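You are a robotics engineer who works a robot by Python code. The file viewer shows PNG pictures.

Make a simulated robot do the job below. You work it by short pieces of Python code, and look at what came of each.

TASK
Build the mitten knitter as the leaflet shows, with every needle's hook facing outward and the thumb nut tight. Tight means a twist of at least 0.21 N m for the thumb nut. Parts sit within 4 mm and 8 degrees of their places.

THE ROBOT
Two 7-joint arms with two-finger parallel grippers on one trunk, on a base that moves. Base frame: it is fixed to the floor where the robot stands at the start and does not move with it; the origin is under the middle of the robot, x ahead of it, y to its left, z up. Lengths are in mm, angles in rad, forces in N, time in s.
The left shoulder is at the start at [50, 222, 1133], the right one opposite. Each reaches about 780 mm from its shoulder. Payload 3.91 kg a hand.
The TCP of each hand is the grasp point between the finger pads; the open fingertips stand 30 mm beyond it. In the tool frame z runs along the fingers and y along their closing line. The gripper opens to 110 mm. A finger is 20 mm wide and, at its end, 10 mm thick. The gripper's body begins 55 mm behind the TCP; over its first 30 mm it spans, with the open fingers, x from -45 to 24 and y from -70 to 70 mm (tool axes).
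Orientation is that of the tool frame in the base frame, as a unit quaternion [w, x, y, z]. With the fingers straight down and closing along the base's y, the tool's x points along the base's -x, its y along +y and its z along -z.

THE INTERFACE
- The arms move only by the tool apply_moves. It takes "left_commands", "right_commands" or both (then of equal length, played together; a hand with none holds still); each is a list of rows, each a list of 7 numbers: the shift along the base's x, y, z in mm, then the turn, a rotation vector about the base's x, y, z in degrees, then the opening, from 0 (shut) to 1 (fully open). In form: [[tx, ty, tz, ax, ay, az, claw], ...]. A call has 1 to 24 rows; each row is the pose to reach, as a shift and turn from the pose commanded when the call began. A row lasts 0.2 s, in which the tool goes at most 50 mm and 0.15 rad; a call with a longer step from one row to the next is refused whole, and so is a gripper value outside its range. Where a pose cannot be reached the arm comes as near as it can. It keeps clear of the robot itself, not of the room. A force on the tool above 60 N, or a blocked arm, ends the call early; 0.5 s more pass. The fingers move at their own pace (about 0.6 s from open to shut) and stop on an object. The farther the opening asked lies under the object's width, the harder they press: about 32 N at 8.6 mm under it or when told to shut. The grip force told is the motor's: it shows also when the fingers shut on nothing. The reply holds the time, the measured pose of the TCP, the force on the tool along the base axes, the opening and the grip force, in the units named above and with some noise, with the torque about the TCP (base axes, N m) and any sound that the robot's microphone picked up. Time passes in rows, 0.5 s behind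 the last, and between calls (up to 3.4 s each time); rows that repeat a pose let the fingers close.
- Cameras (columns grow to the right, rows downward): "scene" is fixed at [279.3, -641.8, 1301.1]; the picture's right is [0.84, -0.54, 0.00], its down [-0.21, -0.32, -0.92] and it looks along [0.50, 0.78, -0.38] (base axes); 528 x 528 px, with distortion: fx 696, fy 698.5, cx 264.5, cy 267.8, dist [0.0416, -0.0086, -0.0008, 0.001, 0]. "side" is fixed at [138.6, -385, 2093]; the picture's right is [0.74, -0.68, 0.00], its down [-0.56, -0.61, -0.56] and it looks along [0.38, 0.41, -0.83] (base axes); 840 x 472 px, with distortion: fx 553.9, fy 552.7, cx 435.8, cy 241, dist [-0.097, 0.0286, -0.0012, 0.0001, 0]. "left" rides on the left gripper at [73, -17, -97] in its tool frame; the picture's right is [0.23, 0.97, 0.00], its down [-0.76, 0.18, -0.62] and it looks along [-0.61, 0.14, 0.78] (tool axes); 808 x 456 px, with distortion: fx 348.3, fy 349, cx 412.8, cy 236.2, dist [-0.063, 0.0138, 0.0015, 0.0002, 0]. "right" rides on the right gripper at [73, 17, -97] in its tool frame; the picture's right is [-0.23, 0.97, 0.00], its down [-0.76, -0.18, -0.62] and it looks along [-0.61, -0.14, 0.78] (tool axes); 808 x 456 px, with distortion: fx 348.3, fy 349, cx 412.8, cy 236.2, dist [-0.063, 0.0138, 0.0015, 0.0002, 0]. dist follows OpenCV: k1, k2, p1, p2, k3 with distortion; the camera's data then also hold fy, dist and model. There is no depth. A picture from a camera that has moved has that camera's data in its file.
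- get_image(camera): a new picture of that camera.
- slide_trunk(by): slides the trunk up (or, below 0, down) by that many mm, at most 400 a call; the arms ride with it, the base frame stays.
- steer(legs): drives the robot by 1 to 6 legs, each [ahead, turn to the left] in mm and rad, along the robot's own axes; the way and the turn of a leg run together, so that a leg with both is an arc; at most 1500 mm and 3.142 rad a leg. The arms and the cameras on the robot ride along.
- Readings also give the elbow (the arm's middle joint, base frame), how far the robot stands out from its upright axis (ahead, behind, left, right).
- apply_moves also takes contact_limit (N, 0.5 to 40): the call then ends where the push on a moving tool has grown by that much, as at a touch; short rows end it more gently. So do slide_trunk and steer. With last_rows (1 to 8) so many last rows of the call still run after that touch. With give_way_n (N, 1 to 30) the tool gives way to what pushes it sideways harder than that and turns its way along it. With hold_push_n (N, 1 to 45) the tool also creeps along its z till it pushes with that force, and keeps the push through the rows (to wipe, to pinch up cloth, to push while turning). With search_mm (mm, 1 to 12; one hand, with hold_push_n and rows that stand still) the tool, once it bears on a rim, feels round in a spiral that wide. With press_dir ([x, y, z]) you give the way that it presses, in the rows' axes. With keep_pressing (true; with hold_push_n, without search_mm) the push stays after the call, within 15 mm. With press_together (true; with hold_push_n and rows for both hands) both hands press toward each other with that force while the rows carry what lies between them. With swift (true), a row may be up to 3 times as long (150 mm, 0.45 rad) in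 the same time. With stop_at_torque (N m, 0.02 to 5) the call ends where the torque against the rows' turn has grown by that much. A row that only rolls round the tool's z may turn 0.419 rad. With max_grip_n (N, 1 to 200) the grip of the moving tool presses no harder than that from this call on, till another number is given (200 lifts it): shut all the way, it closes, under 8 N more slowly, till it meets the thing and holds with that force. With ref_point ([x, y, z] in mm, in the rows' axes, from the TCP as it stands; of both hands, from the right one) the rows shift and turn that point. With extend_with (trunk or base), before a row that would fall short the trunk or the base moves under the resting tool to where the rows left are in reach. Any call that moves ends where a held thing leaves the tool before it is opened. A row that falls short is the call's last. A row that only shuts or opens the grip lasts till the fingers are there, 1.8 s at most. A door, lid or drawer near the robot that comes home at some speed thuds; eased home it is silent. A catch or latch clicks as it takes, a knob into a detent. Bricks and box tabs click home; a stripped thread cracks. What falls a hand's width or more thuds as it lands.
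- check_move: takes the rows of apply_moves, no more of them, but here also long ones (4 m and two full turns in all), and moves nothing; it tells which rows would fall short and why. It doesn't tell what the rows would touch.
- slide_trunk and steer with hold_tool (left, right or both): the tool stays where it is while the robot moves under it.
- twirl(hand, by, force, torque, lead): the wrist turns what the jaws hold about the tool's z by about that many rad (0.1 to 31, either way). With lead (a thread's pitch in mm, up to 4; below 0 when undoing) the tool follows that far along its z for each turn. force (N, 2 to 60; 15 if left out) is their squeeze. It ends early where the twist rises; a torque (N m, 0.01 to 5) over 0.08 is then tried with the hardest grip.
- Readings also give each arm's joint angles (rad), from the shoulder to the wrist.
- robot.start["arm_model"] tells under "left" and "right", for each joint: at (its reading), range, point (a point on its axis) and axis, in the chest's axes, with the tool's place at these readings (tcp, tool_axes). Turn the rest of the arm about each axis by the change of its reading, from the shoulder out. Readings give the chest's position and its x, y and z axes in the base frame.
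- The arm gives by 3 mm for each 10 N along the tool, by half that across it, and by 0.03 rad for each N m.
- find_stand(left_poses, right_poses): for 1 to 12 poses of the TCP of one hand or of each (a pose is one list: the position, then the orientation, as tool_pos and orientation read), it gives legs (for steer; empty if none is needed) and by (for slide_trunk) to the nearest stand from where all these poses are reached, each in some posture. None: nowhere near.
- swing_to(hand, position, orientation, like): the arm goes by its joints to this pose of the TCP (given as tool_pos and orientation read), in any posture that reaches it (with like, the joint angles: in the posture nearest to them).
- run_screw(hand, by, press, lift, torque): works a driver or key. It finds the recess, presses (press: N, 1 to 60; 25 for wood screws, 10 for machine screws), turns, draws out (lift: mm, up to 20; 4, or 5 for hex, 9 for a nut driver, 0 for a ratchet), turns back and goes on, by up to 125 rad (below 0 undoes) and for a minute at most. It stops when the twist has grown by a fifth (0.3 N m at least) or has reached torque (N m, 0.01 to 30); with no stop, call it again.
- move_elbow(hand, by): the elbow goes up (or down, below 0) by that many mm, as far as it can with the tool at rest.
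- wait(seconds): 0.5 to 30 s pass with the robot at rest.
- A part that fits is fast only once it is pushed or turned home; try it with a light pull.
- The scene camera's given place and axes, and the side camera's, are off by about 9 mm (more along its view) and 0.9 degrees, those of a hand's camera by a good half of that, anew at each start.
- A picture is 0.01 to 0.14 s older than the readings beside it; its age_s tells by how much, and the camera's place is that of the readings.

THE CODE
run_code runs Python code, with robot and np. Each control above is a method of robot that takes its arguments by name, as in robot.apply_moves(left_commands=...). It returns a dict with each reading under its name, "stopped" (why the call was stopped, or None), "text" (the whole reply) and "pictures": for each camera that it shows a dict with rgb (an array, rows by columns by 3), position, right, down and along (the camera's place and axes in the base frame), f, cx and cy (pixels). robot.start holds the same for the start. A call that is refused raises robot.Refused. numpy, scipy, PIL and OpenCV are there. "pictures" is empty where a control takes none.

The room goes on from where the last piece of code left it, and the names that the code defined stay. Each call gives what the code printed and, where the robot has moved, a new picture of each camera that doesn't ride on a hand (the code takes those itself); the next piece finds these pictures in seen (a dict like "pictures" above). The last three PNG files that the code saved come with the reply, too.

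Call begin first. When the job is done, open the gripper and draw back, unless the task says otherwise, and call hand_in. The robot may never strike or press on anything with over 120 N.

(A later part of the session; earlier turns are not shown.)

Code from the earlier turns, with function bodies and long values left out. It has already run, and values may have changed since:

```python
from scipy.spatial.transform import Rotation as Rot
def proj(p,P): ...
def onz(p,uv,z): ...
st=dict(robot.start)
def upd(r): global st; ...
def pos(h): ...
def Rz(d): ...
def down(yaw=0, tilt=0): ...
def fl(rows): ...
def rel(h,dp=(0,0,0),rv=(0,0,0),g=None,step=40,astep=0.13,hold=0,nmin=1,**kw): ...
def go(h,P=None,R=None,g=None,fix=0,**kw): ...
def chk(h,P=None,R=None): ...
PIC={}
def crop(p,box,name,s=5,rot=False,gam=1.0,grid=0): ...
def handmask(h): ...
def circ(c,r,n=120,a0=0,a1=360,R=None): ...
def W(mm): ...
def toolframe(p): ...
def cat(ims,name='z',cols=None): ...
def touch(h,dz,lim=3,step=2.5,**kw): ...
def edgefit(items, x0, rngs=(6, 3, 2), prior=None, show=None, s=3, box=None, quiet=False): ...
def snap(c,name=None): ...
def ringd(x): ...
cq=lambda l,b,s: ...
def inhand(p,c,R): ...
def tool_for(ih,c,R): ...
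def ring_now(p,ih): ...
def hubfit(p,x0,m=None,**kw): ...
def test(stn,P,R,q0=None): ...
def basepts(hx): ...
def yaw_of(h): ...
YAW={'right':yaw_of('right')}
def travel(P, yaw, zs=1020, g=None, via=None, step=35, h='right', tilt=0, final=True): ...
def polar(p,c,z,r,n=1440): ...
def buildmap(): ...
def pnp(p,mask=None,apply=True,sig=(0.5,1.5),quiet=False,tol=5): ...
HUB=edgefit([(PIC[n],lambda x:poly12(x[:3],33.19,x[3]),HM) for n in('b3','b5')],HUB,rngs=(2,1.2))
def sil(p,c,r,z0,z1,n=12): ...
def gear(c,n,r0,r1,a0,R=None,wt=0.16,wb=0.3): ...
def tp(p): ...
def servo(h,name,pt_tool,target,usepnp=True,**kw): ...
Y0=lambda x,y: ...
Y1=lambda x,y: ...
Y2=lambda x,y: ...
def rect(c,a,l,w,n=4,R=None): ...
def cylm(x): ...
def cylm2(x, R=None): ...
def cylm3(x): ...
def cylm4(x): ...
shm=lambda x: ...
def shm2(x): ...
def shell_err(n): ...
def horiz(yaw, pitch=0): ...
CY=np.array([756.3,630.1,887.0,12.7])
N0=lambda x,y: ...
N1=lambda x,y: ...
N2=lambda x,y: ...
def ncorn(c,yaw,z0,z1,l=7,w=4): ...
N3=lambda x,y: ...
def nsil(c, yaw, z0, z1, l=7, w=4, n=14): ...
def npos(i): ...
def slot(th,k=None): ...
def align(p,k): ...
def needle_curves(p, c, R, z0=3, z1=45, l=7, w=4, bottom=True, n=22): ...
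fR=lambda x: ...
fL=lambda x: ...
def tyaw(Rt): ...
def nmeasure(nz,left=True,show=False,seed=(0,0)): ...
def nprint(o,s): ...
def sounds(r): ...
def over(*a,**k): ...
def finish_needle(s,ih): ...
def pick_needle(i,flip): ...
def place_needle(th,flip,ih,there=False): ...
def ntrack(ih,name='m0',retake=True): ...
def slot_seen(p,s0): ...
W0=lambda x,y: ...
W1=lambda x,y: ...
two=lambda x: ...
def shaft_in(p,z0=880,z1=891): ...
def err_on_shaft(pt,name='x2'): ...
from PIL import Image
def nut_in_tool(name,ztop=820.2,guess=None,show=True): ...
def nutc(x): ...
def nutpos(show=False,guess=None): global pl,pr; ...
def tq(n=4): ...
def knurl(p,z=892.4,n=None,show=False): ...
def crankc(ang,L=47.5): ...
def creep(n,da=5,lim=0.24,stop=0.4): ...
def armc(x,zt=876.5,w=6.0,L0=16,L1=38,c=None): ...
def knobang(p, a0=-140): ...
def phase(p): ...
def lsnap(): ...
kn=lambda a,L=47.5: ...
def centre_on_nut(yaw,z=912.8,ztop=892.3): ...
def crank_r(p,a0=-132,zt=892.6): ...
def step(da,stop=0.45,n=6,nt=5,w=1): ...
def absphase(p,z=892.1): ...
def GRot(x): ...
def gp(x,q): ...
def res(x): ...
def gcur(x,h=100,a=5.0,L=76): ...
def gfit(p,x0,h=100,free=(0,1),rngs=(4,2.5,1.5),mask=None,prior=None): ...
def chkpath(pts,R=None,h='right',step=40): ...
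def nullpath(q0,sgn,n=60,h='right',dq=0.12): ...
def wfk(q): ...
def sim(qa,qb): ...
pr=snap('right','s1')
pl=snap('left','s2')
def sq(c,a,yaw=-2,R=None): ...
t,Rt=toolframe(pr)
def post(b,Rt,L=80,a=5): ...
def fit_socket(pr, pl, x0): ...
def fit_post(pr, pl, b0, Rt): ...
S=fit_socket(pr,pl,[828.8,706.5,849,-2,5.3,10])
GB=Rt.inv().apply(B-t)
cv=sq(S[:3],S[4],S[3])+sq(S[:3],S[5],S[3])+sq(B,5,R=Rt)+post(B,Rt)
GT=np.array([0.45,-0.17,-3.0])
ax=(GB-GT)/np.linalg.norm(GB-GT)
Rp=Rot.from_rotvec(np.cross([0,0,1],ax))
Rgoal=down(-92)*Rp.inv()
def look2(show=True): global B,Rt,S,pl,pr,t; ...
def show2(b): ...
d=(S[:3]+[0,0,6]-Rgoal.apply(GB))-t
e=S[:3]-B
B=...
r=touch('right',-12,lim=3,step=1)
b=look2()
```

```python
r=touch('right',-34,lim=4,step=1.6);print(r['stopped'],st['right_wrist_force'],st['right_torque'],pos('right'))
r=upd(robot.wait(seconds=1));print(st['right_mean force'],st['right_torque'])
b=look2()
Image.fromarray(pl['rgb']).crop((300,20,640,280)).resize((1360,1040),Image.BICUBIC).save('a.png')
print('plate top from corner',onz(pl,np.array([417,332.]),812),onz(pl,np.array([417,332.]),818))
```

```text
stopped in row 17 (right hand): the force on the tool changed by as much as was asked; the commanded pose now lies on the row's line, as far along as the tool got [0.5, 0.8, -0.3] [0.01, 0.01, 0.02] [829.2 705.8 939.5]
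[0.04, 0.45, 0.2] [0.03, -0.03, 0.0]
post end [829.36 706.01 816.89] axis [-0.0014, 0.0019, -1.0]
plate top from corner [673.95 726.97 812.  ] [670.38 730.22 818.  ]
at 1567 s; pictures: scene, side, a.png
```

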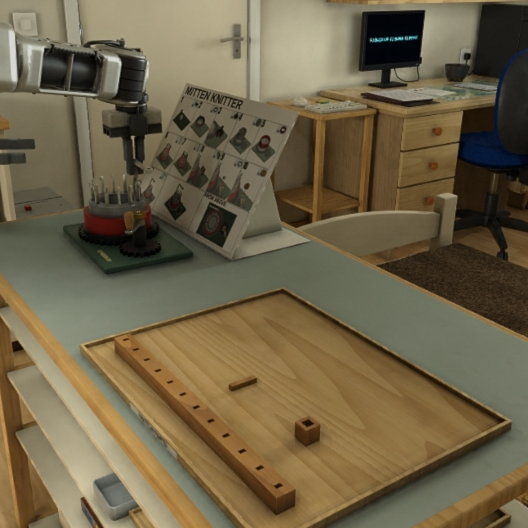

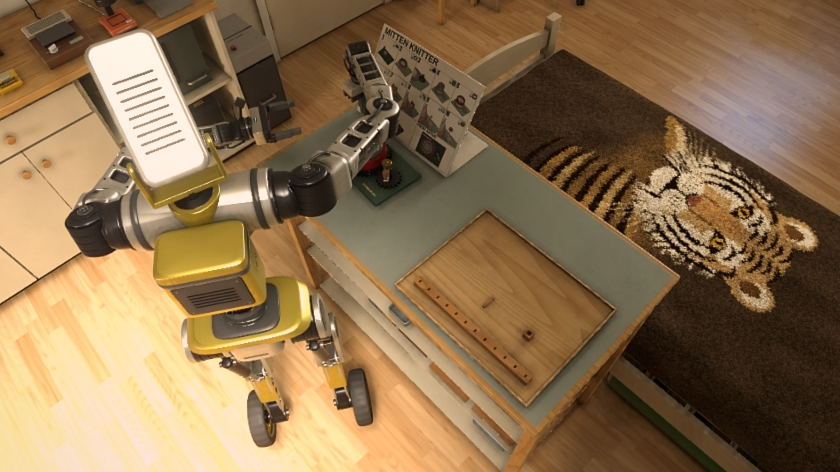

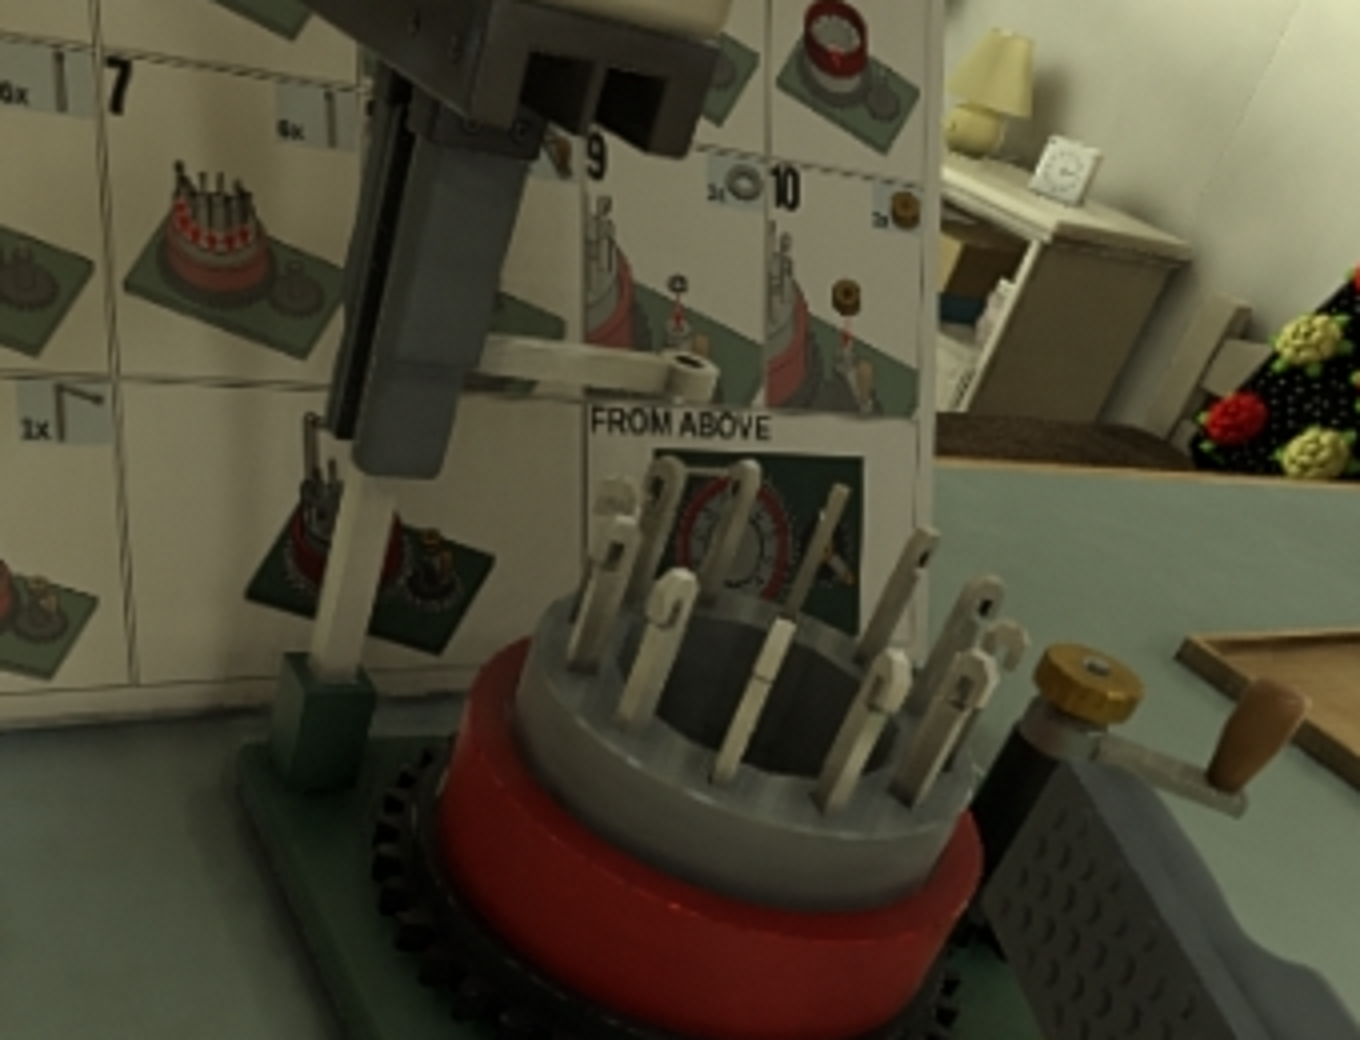

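```python
for zz in(812,814,816,818):print(zz,proj(pl,np.array([np.r_[S[:2],zz]+Rz(-2).apply([-10.2,0,0])])))
z0=pos('right')[2]
r=upd(robot.apply_moves(right_commands=fl([[0,0,0,0,0,0,0]]*12),hold_push_n=10));sounds(r)
print(r['stopped'],st['right_mean force'],st['right_wrist_force'],pos('right'),z0)
b=look2()
over(pl,sq([*S[:2],816],10.2)+sq(S[:3],10.2),(360,165,410,230),12,'z')
```

```text
812 [[379.09 220.55]]
814 [[379.4 219.1]]
816 [[379.71 217.64]]
818 [[380.01 216.18]]
None [0.02, -1.16, 9.18] [0.3, -1.4, 10.4] [828.9 706.1 939.4] 939.5
post end [829.36 705.99 816.65] axis [0.0014, 0.0008, -1.0]
box (360, 165, 410, 230) s 12
at 1570 s; pictures: scene, side, z.png
```

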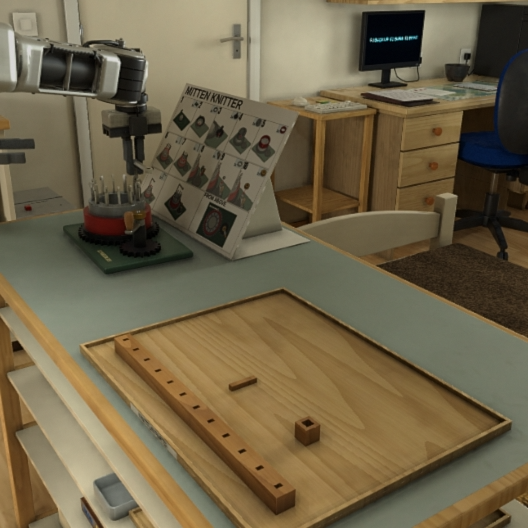

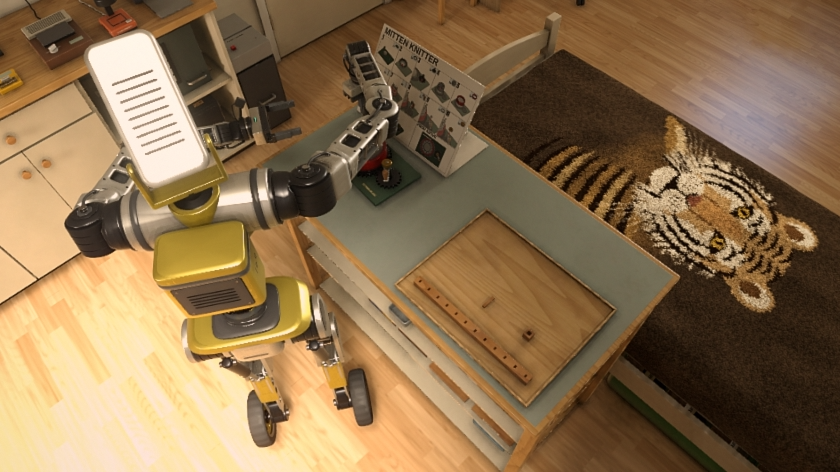

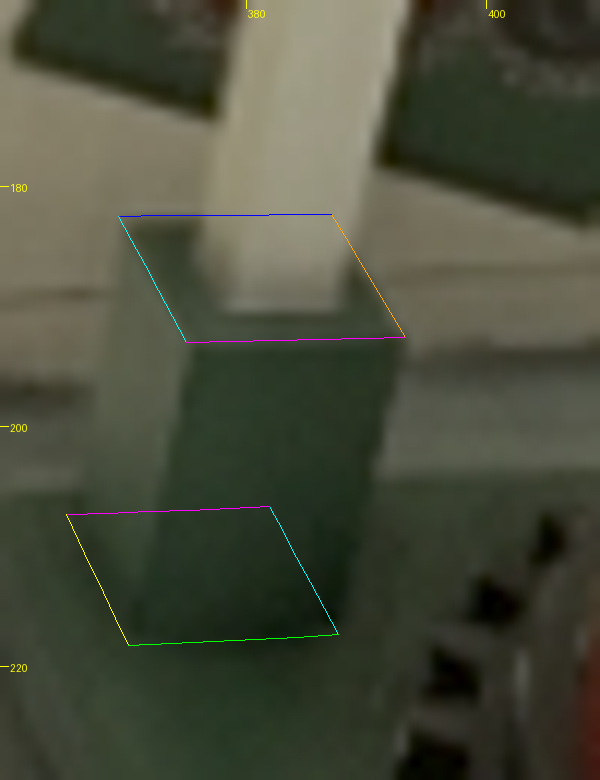

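```python
r=upd(robot.wait(seconds=0.5));print(st['right_mean force'])
F=st['right_mean force'][2]
if F>2:r=rel('right',(0,0,min(2.5,F*0.25)),hold=2);print(st['right_mean force'])
r=rel('right',g=W(24),hold=4);print(st['right_gripper_width'],st['right_mean force'])
r=rel('right',(0,0,75),step=8,hold=3,contact_limit=3);print(r['stopped'],pos('right'))
r=rel('right',g=W(60),hold=3)
pr=snap('right','f0');pl=snap('left','f1');pnp(pl,handmask('left'),sig=(3,5));pnp(pr,sig=(2,3))
Image.fromarray(pr['rgb']).resize((1616,912),Image.BICUBIC).save('a.png')
Image.fromarray(pl['rgb']).crop((300,20,640,280)).resize((1360,1040),Image.BICUBIC).save('b.png')
```

```text
[-0.21, -1.26, 10.35]
[0.31, -0.29, 4.75]
24.2 [-0.03, 0.08, 0.12]
None [ 829.7  706.4 1009.4]
pnp n 133 / 157 med 0.34 shift [ 1.39  0.7  -1.15] mrad [ 1.17 -0.34 -2.65]
pnp n 63 / 90 med 0.45 shift [ 0.57  0.08 -0.32] mrad [-2.83  2.41 -3.37]
at 1578 s; pictures: scene, side, a.png, b.png
```

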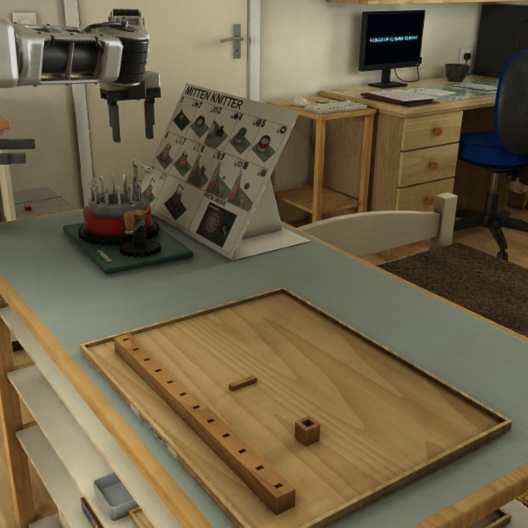

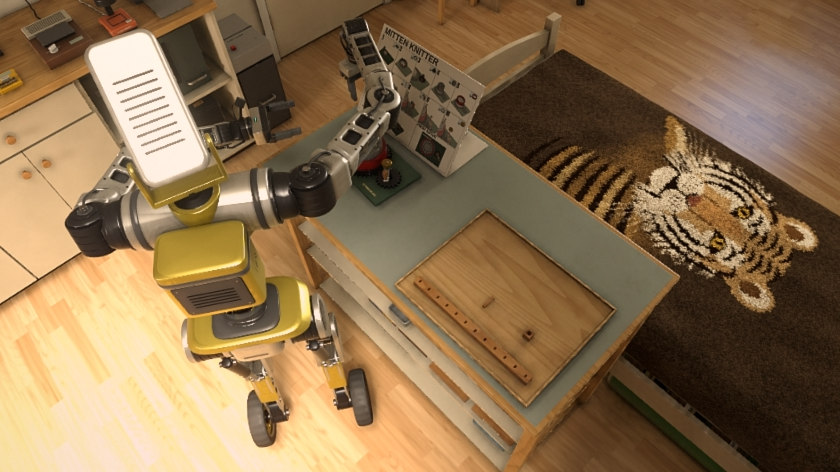

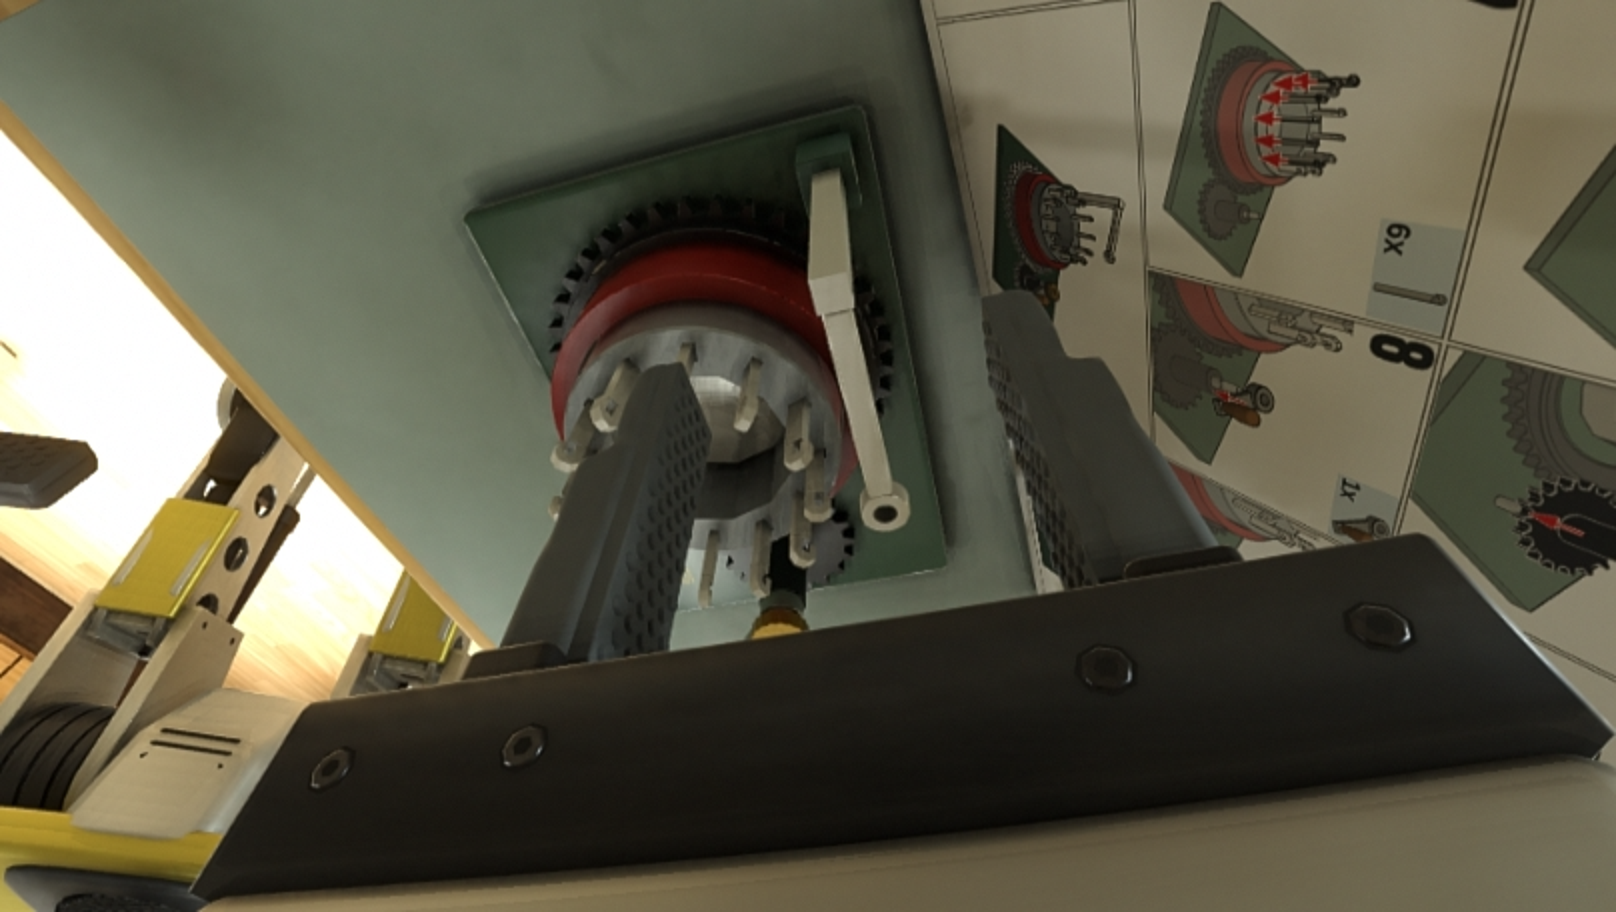

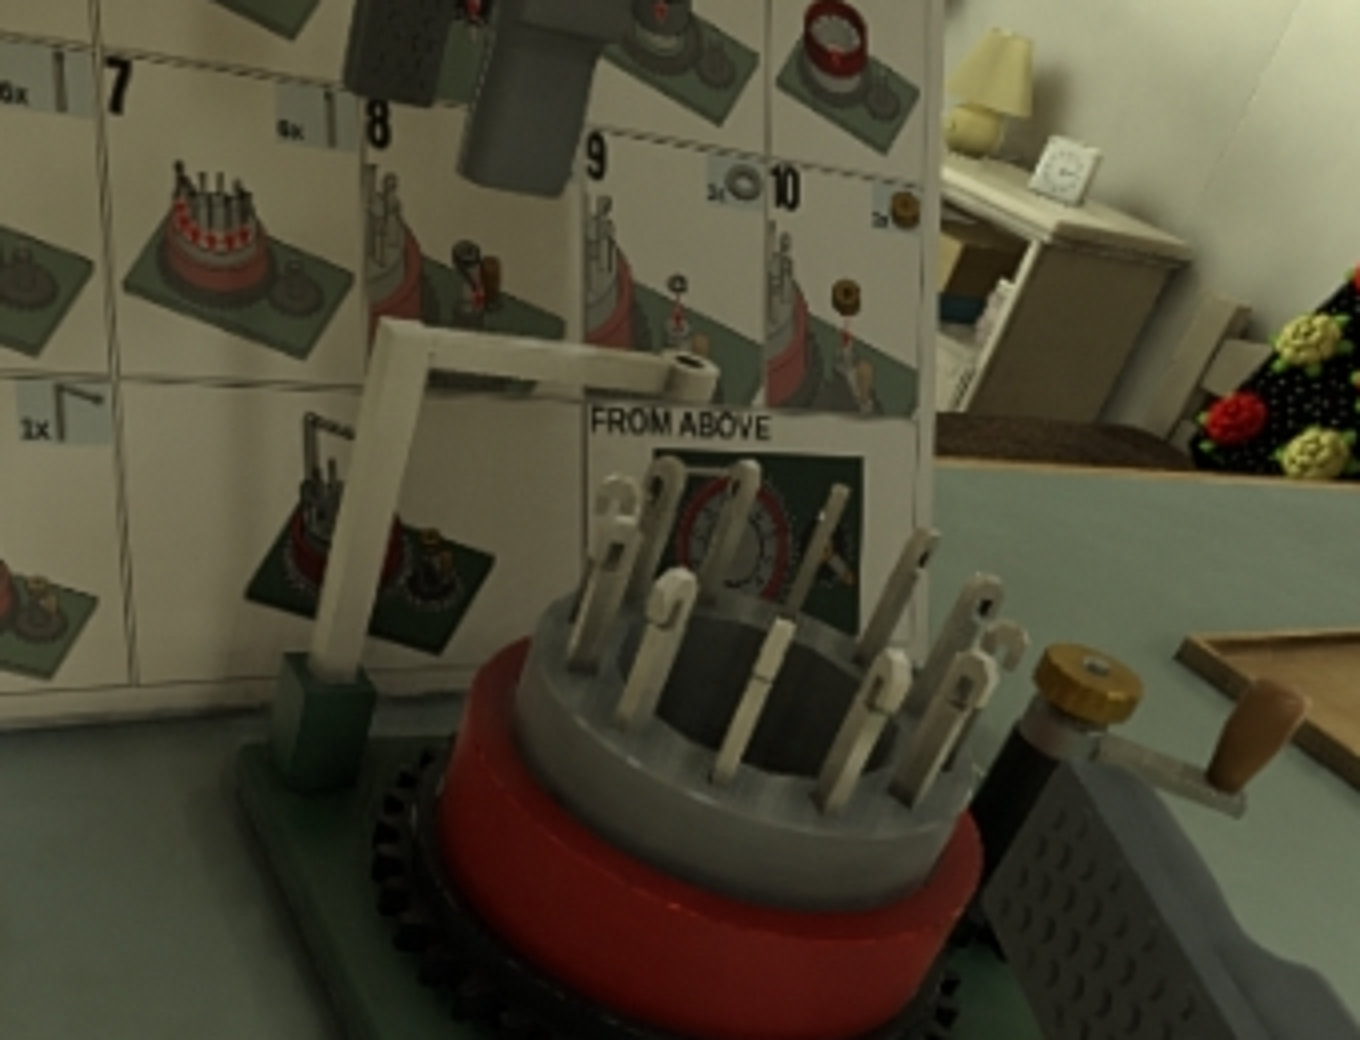

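```python
YAW['right']=-92
r=travel([775,600,1020],0,zs=1025,g=1.0);print(r['stopped'],pos('right'))
pr=snap('right','f2');pnp(pr,sig=(2,3))
Image.fromarray(pr['rgb']).resize((1616,912),Image.BICUBIC).save('a.png')
crop(pr,(220,10,600,300),'b',4.5,gam=0.75)
```

```text
None [ 775.9  600.6 1021.1]
pnp n 169 / 185 med 0.22 shift [ 0.3  -0.42  0.01] mrad [-0.19  0.2  -1.04]
at 1583 s; pictures: scene, side, a.png, b.png
```

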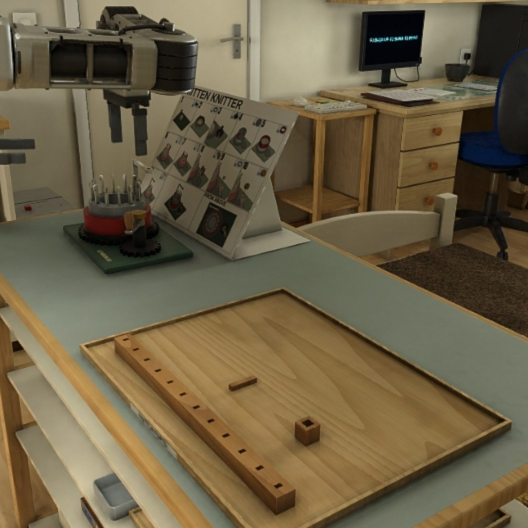

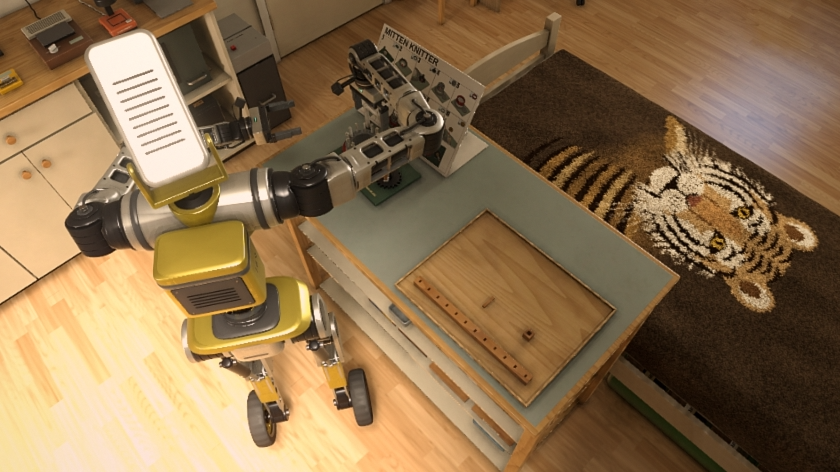

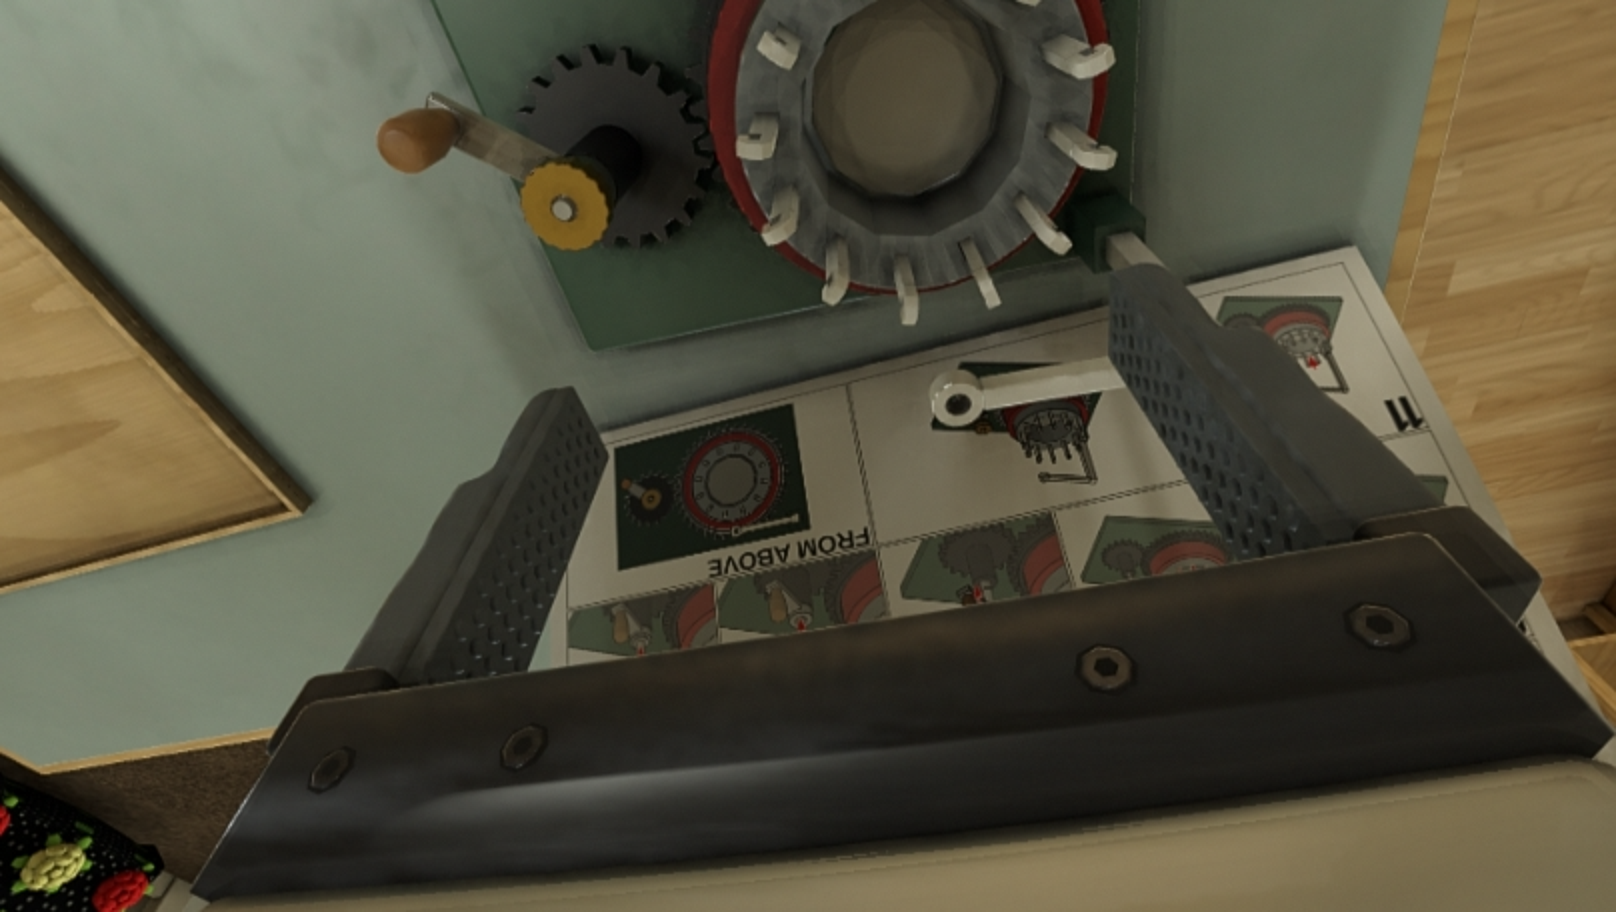

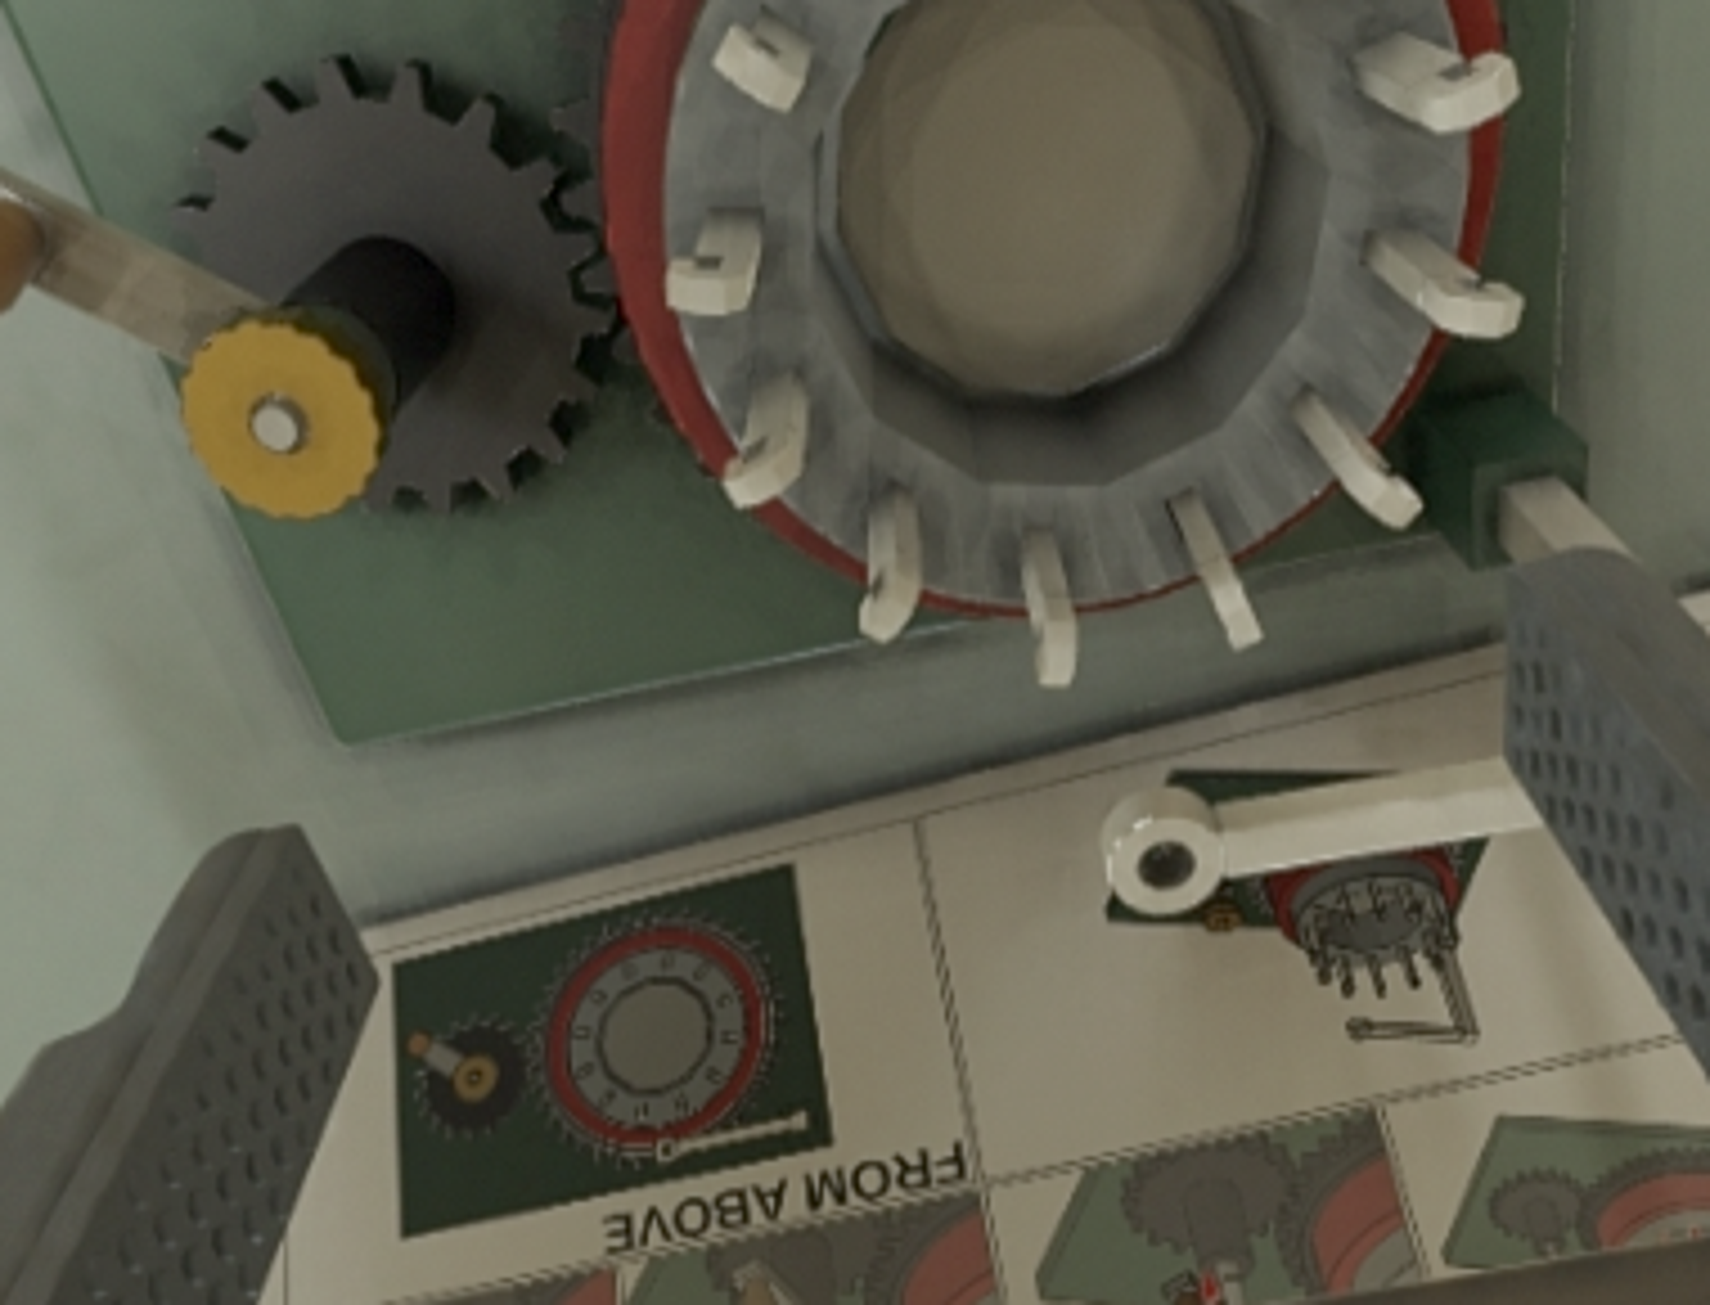

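```python
print('CY',CY,'HUB',HUB)
print('nut knurl phase',absphase(pr),'(was -9.3)')
c,a,f=crank_r(pr,-133,zt=892.1);print('shaft',c,'crank',a)
p0,p1=PIC['f0'],PIC['f1']
def ff(x):
    xx=np.r_[x[:6]];c=gcur(xx,88,4.95,77.7);return c
xg=edgefit([(p0,lambda x:[ff(x)[k] for k in(2,3,4,5,6,7)],None),(pr,lambda x:[ff(x)[7]],None),(p1,lambda x:[ff(x)[k] for k in(1,2)],None)],[829.4,706,942,-92,0,0],rngs=(3,2,1.5),prior=(3,3,3,4,0.03,0.03))
print('guide top',xg[:3],'heading',xg[3],'lean deg',np.degrees(xg[4:6]),'eye',gp(xg,[77.7,0,0]))
r=travel([735,615,1020],0,zs=1020);pq=snap('right','f3');pnp(pq,sig=(2,3))
cv=[circ([756.6,630.3,925],46,13,-1.98+15,-1.98+375)]
crop(pq,(300,0,620,260),'b',4.5,gam=0.75)
```

```text
CY [756.3 630.1 887.   12.7] HUB [756.6  630.28 851.6   -1.98]
nut knurl phase (np.float64(-9.096771723382309), np.float64(22.460326822465937)) (was -9.3)
shaft [752.97 516.68] crank [-132.98   46.07    7.58]
fit [828.91 704.81 941.11 -91.91   0.01  -0.  ] n 103 med px 0.25
guide top [828.91 704.81 941.11] heading -91.91443003074143 lean deg [ 0.63 -0.02] eye [826.32 627.16 940.26]
pnp n 94 / 98 med 0.19 shift [-0.7   0.15  0.7 ] mrad [ 0.18 -0.6  -0.34]
at 1584 s; pictures: scene, side, b.png
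```

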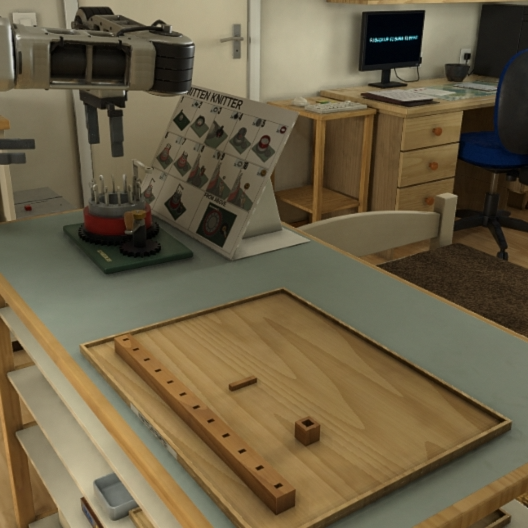

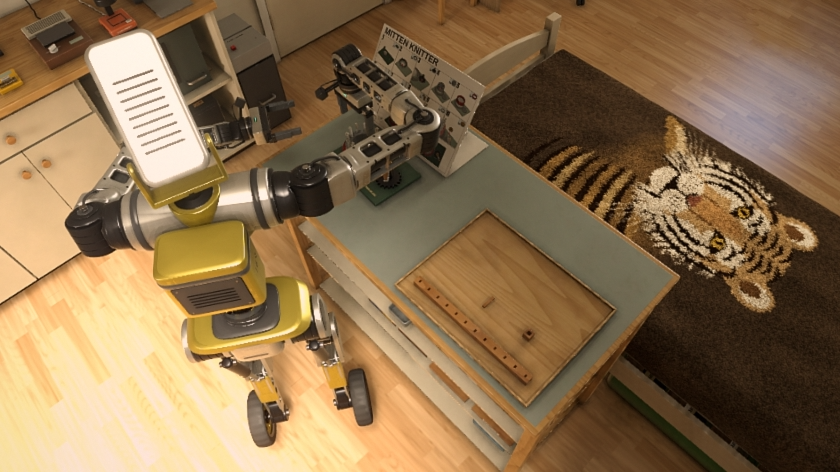

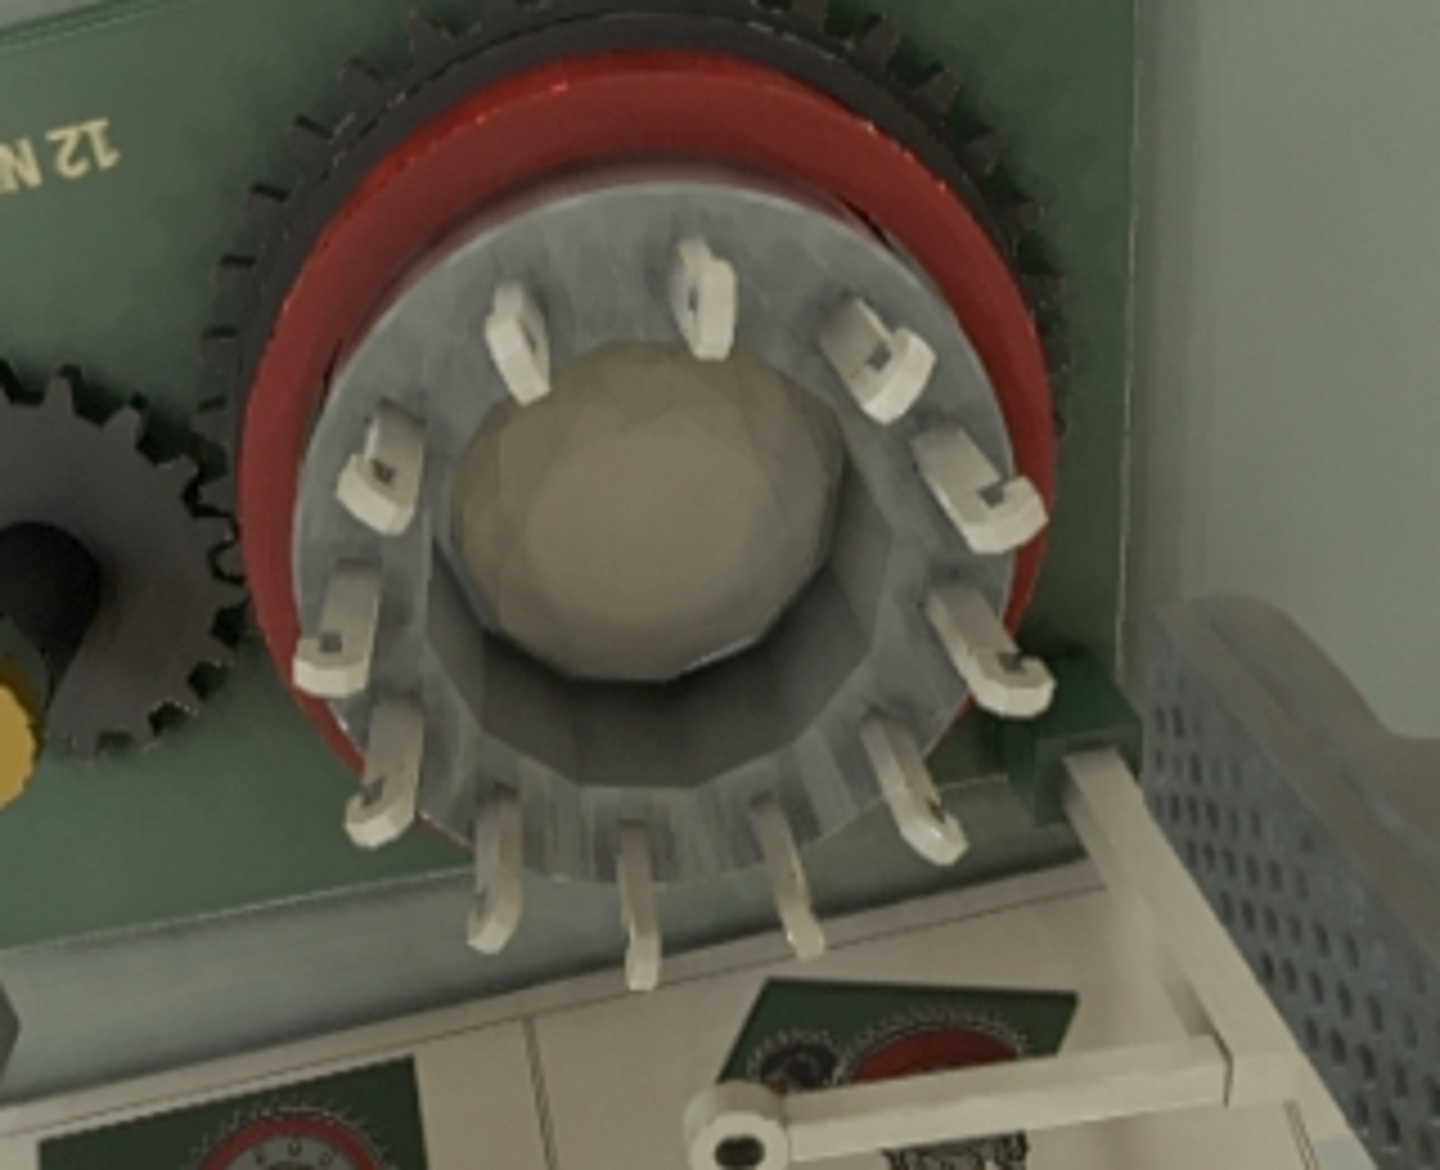

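```python
t_=chk('left',[470,800,1010],horiz(-15));print(t_)
if t_.startswith('every'): r=go('left',[470,800,1010],horiz(-15),g=1.0,step=25,hold=1);print(r['stopped'],pos('left'))
r=travel([800,260,1060],-60,zs=1060,g=1.0,via=[(790,480)]);print(r['stopped'],pos('right'),st['right_gripper_width'],st['left_gripper_width'])
r=upd(robot.wait(seconds=3));sounds(r)
pl=snap('left','f4');Image.fromarray(pl['rgb']).resize((1616,912),Image.BICUBIC).save('a.png')
crop(robot.get_image(camera='scene')['pictures']['scene'],(50,140,220,290),'b',7,gam=0.75)
```

```text
every row is in reach
None [ 469.1  799.8 1008.4]
None [ 798.6  259.9 1062.2] 109.7 110.0
at 1594 s; pictures: scene, side, a.png, b.png
```

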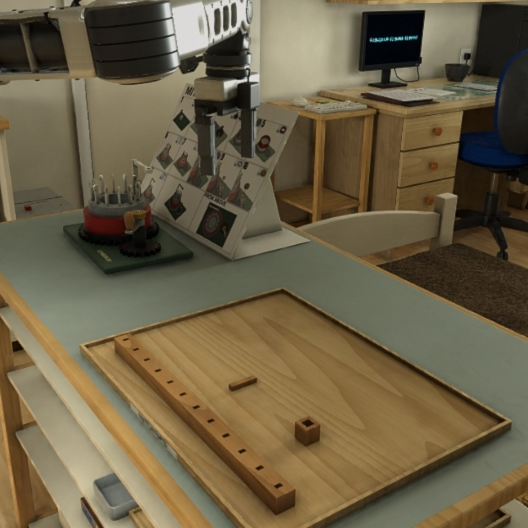

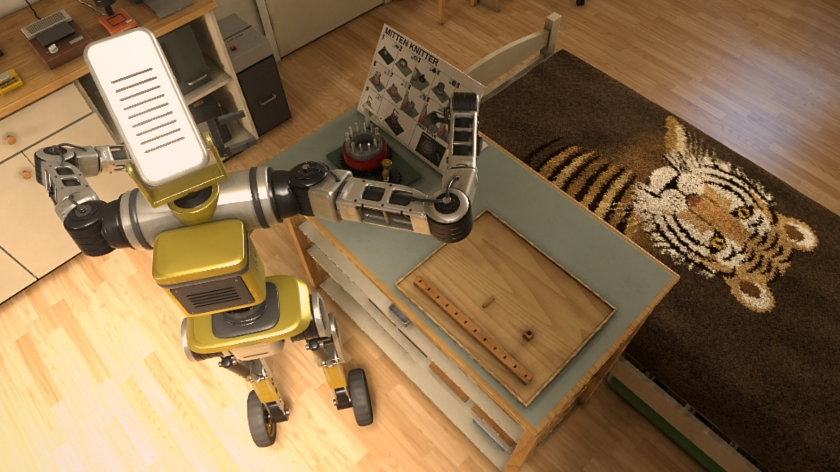

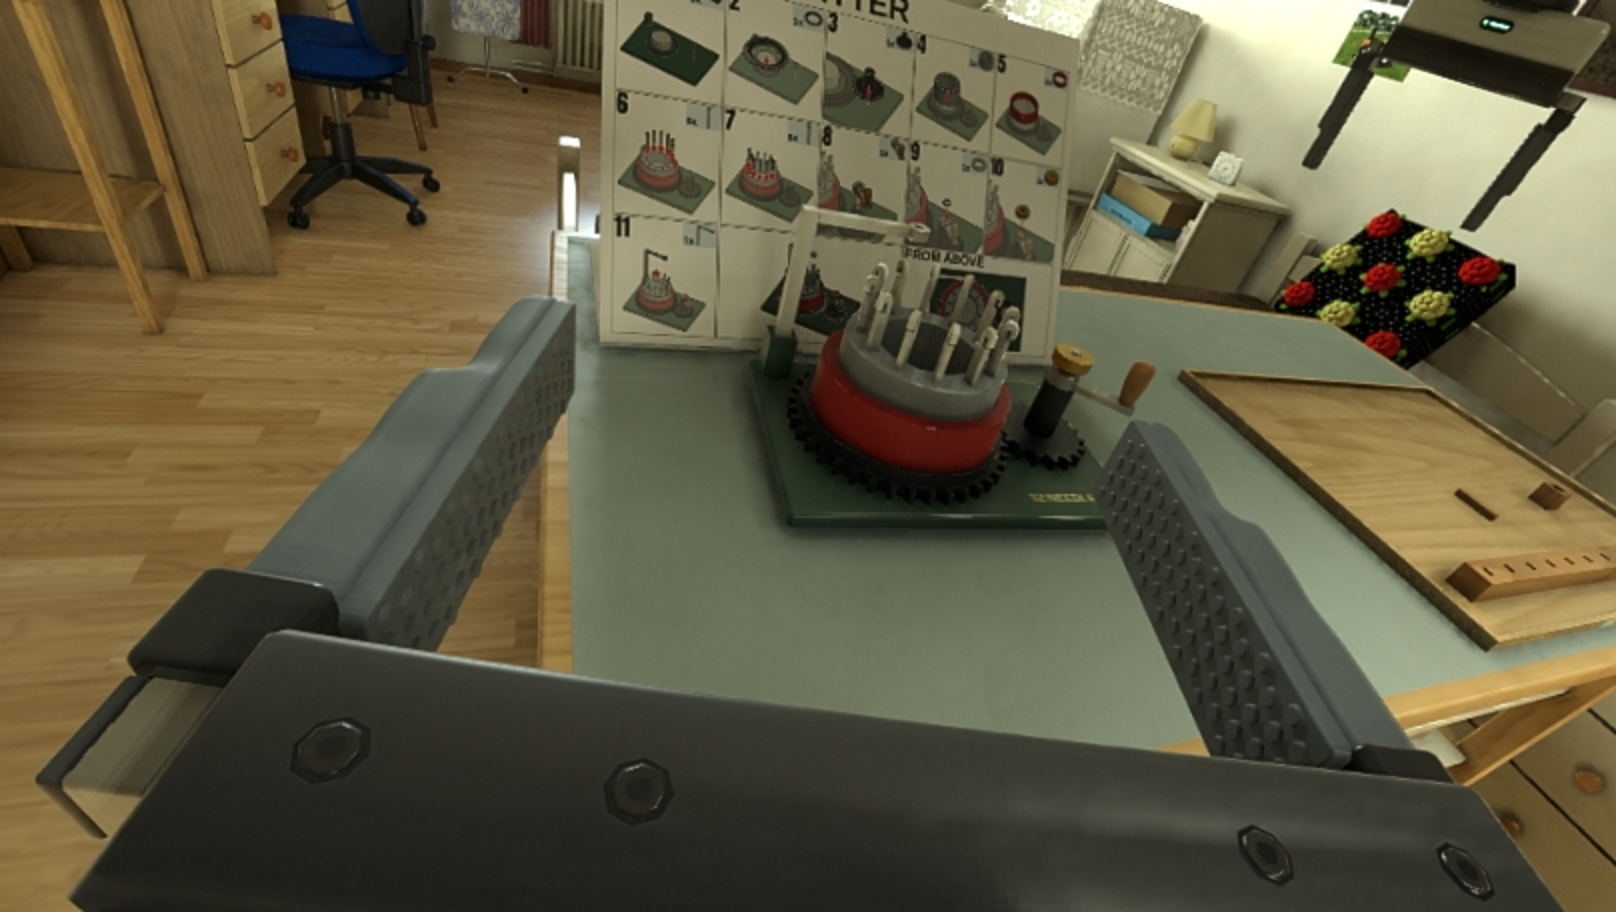

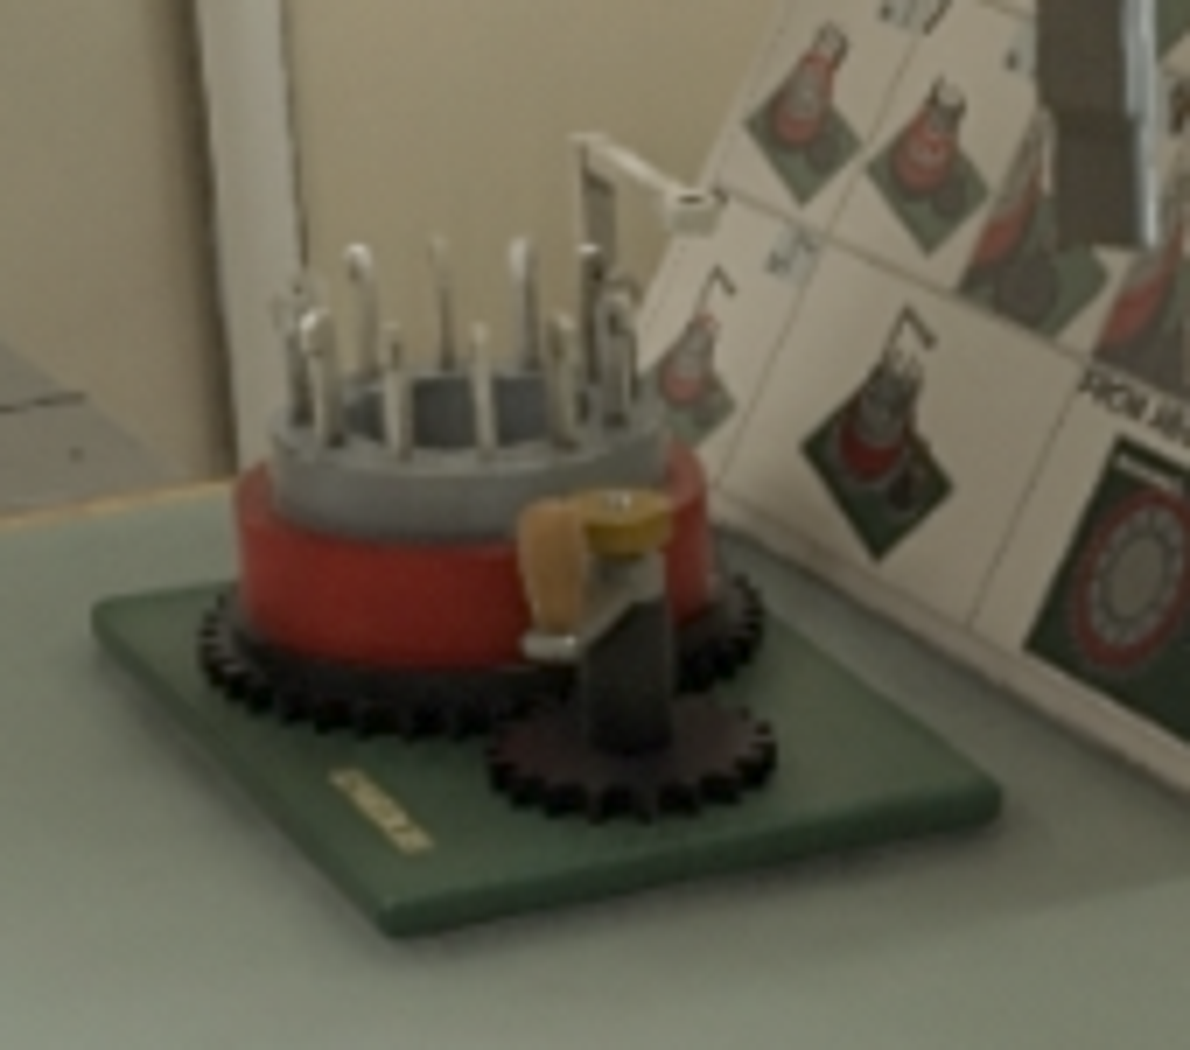

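Request:
hand_in()

```text
Handed in.
```

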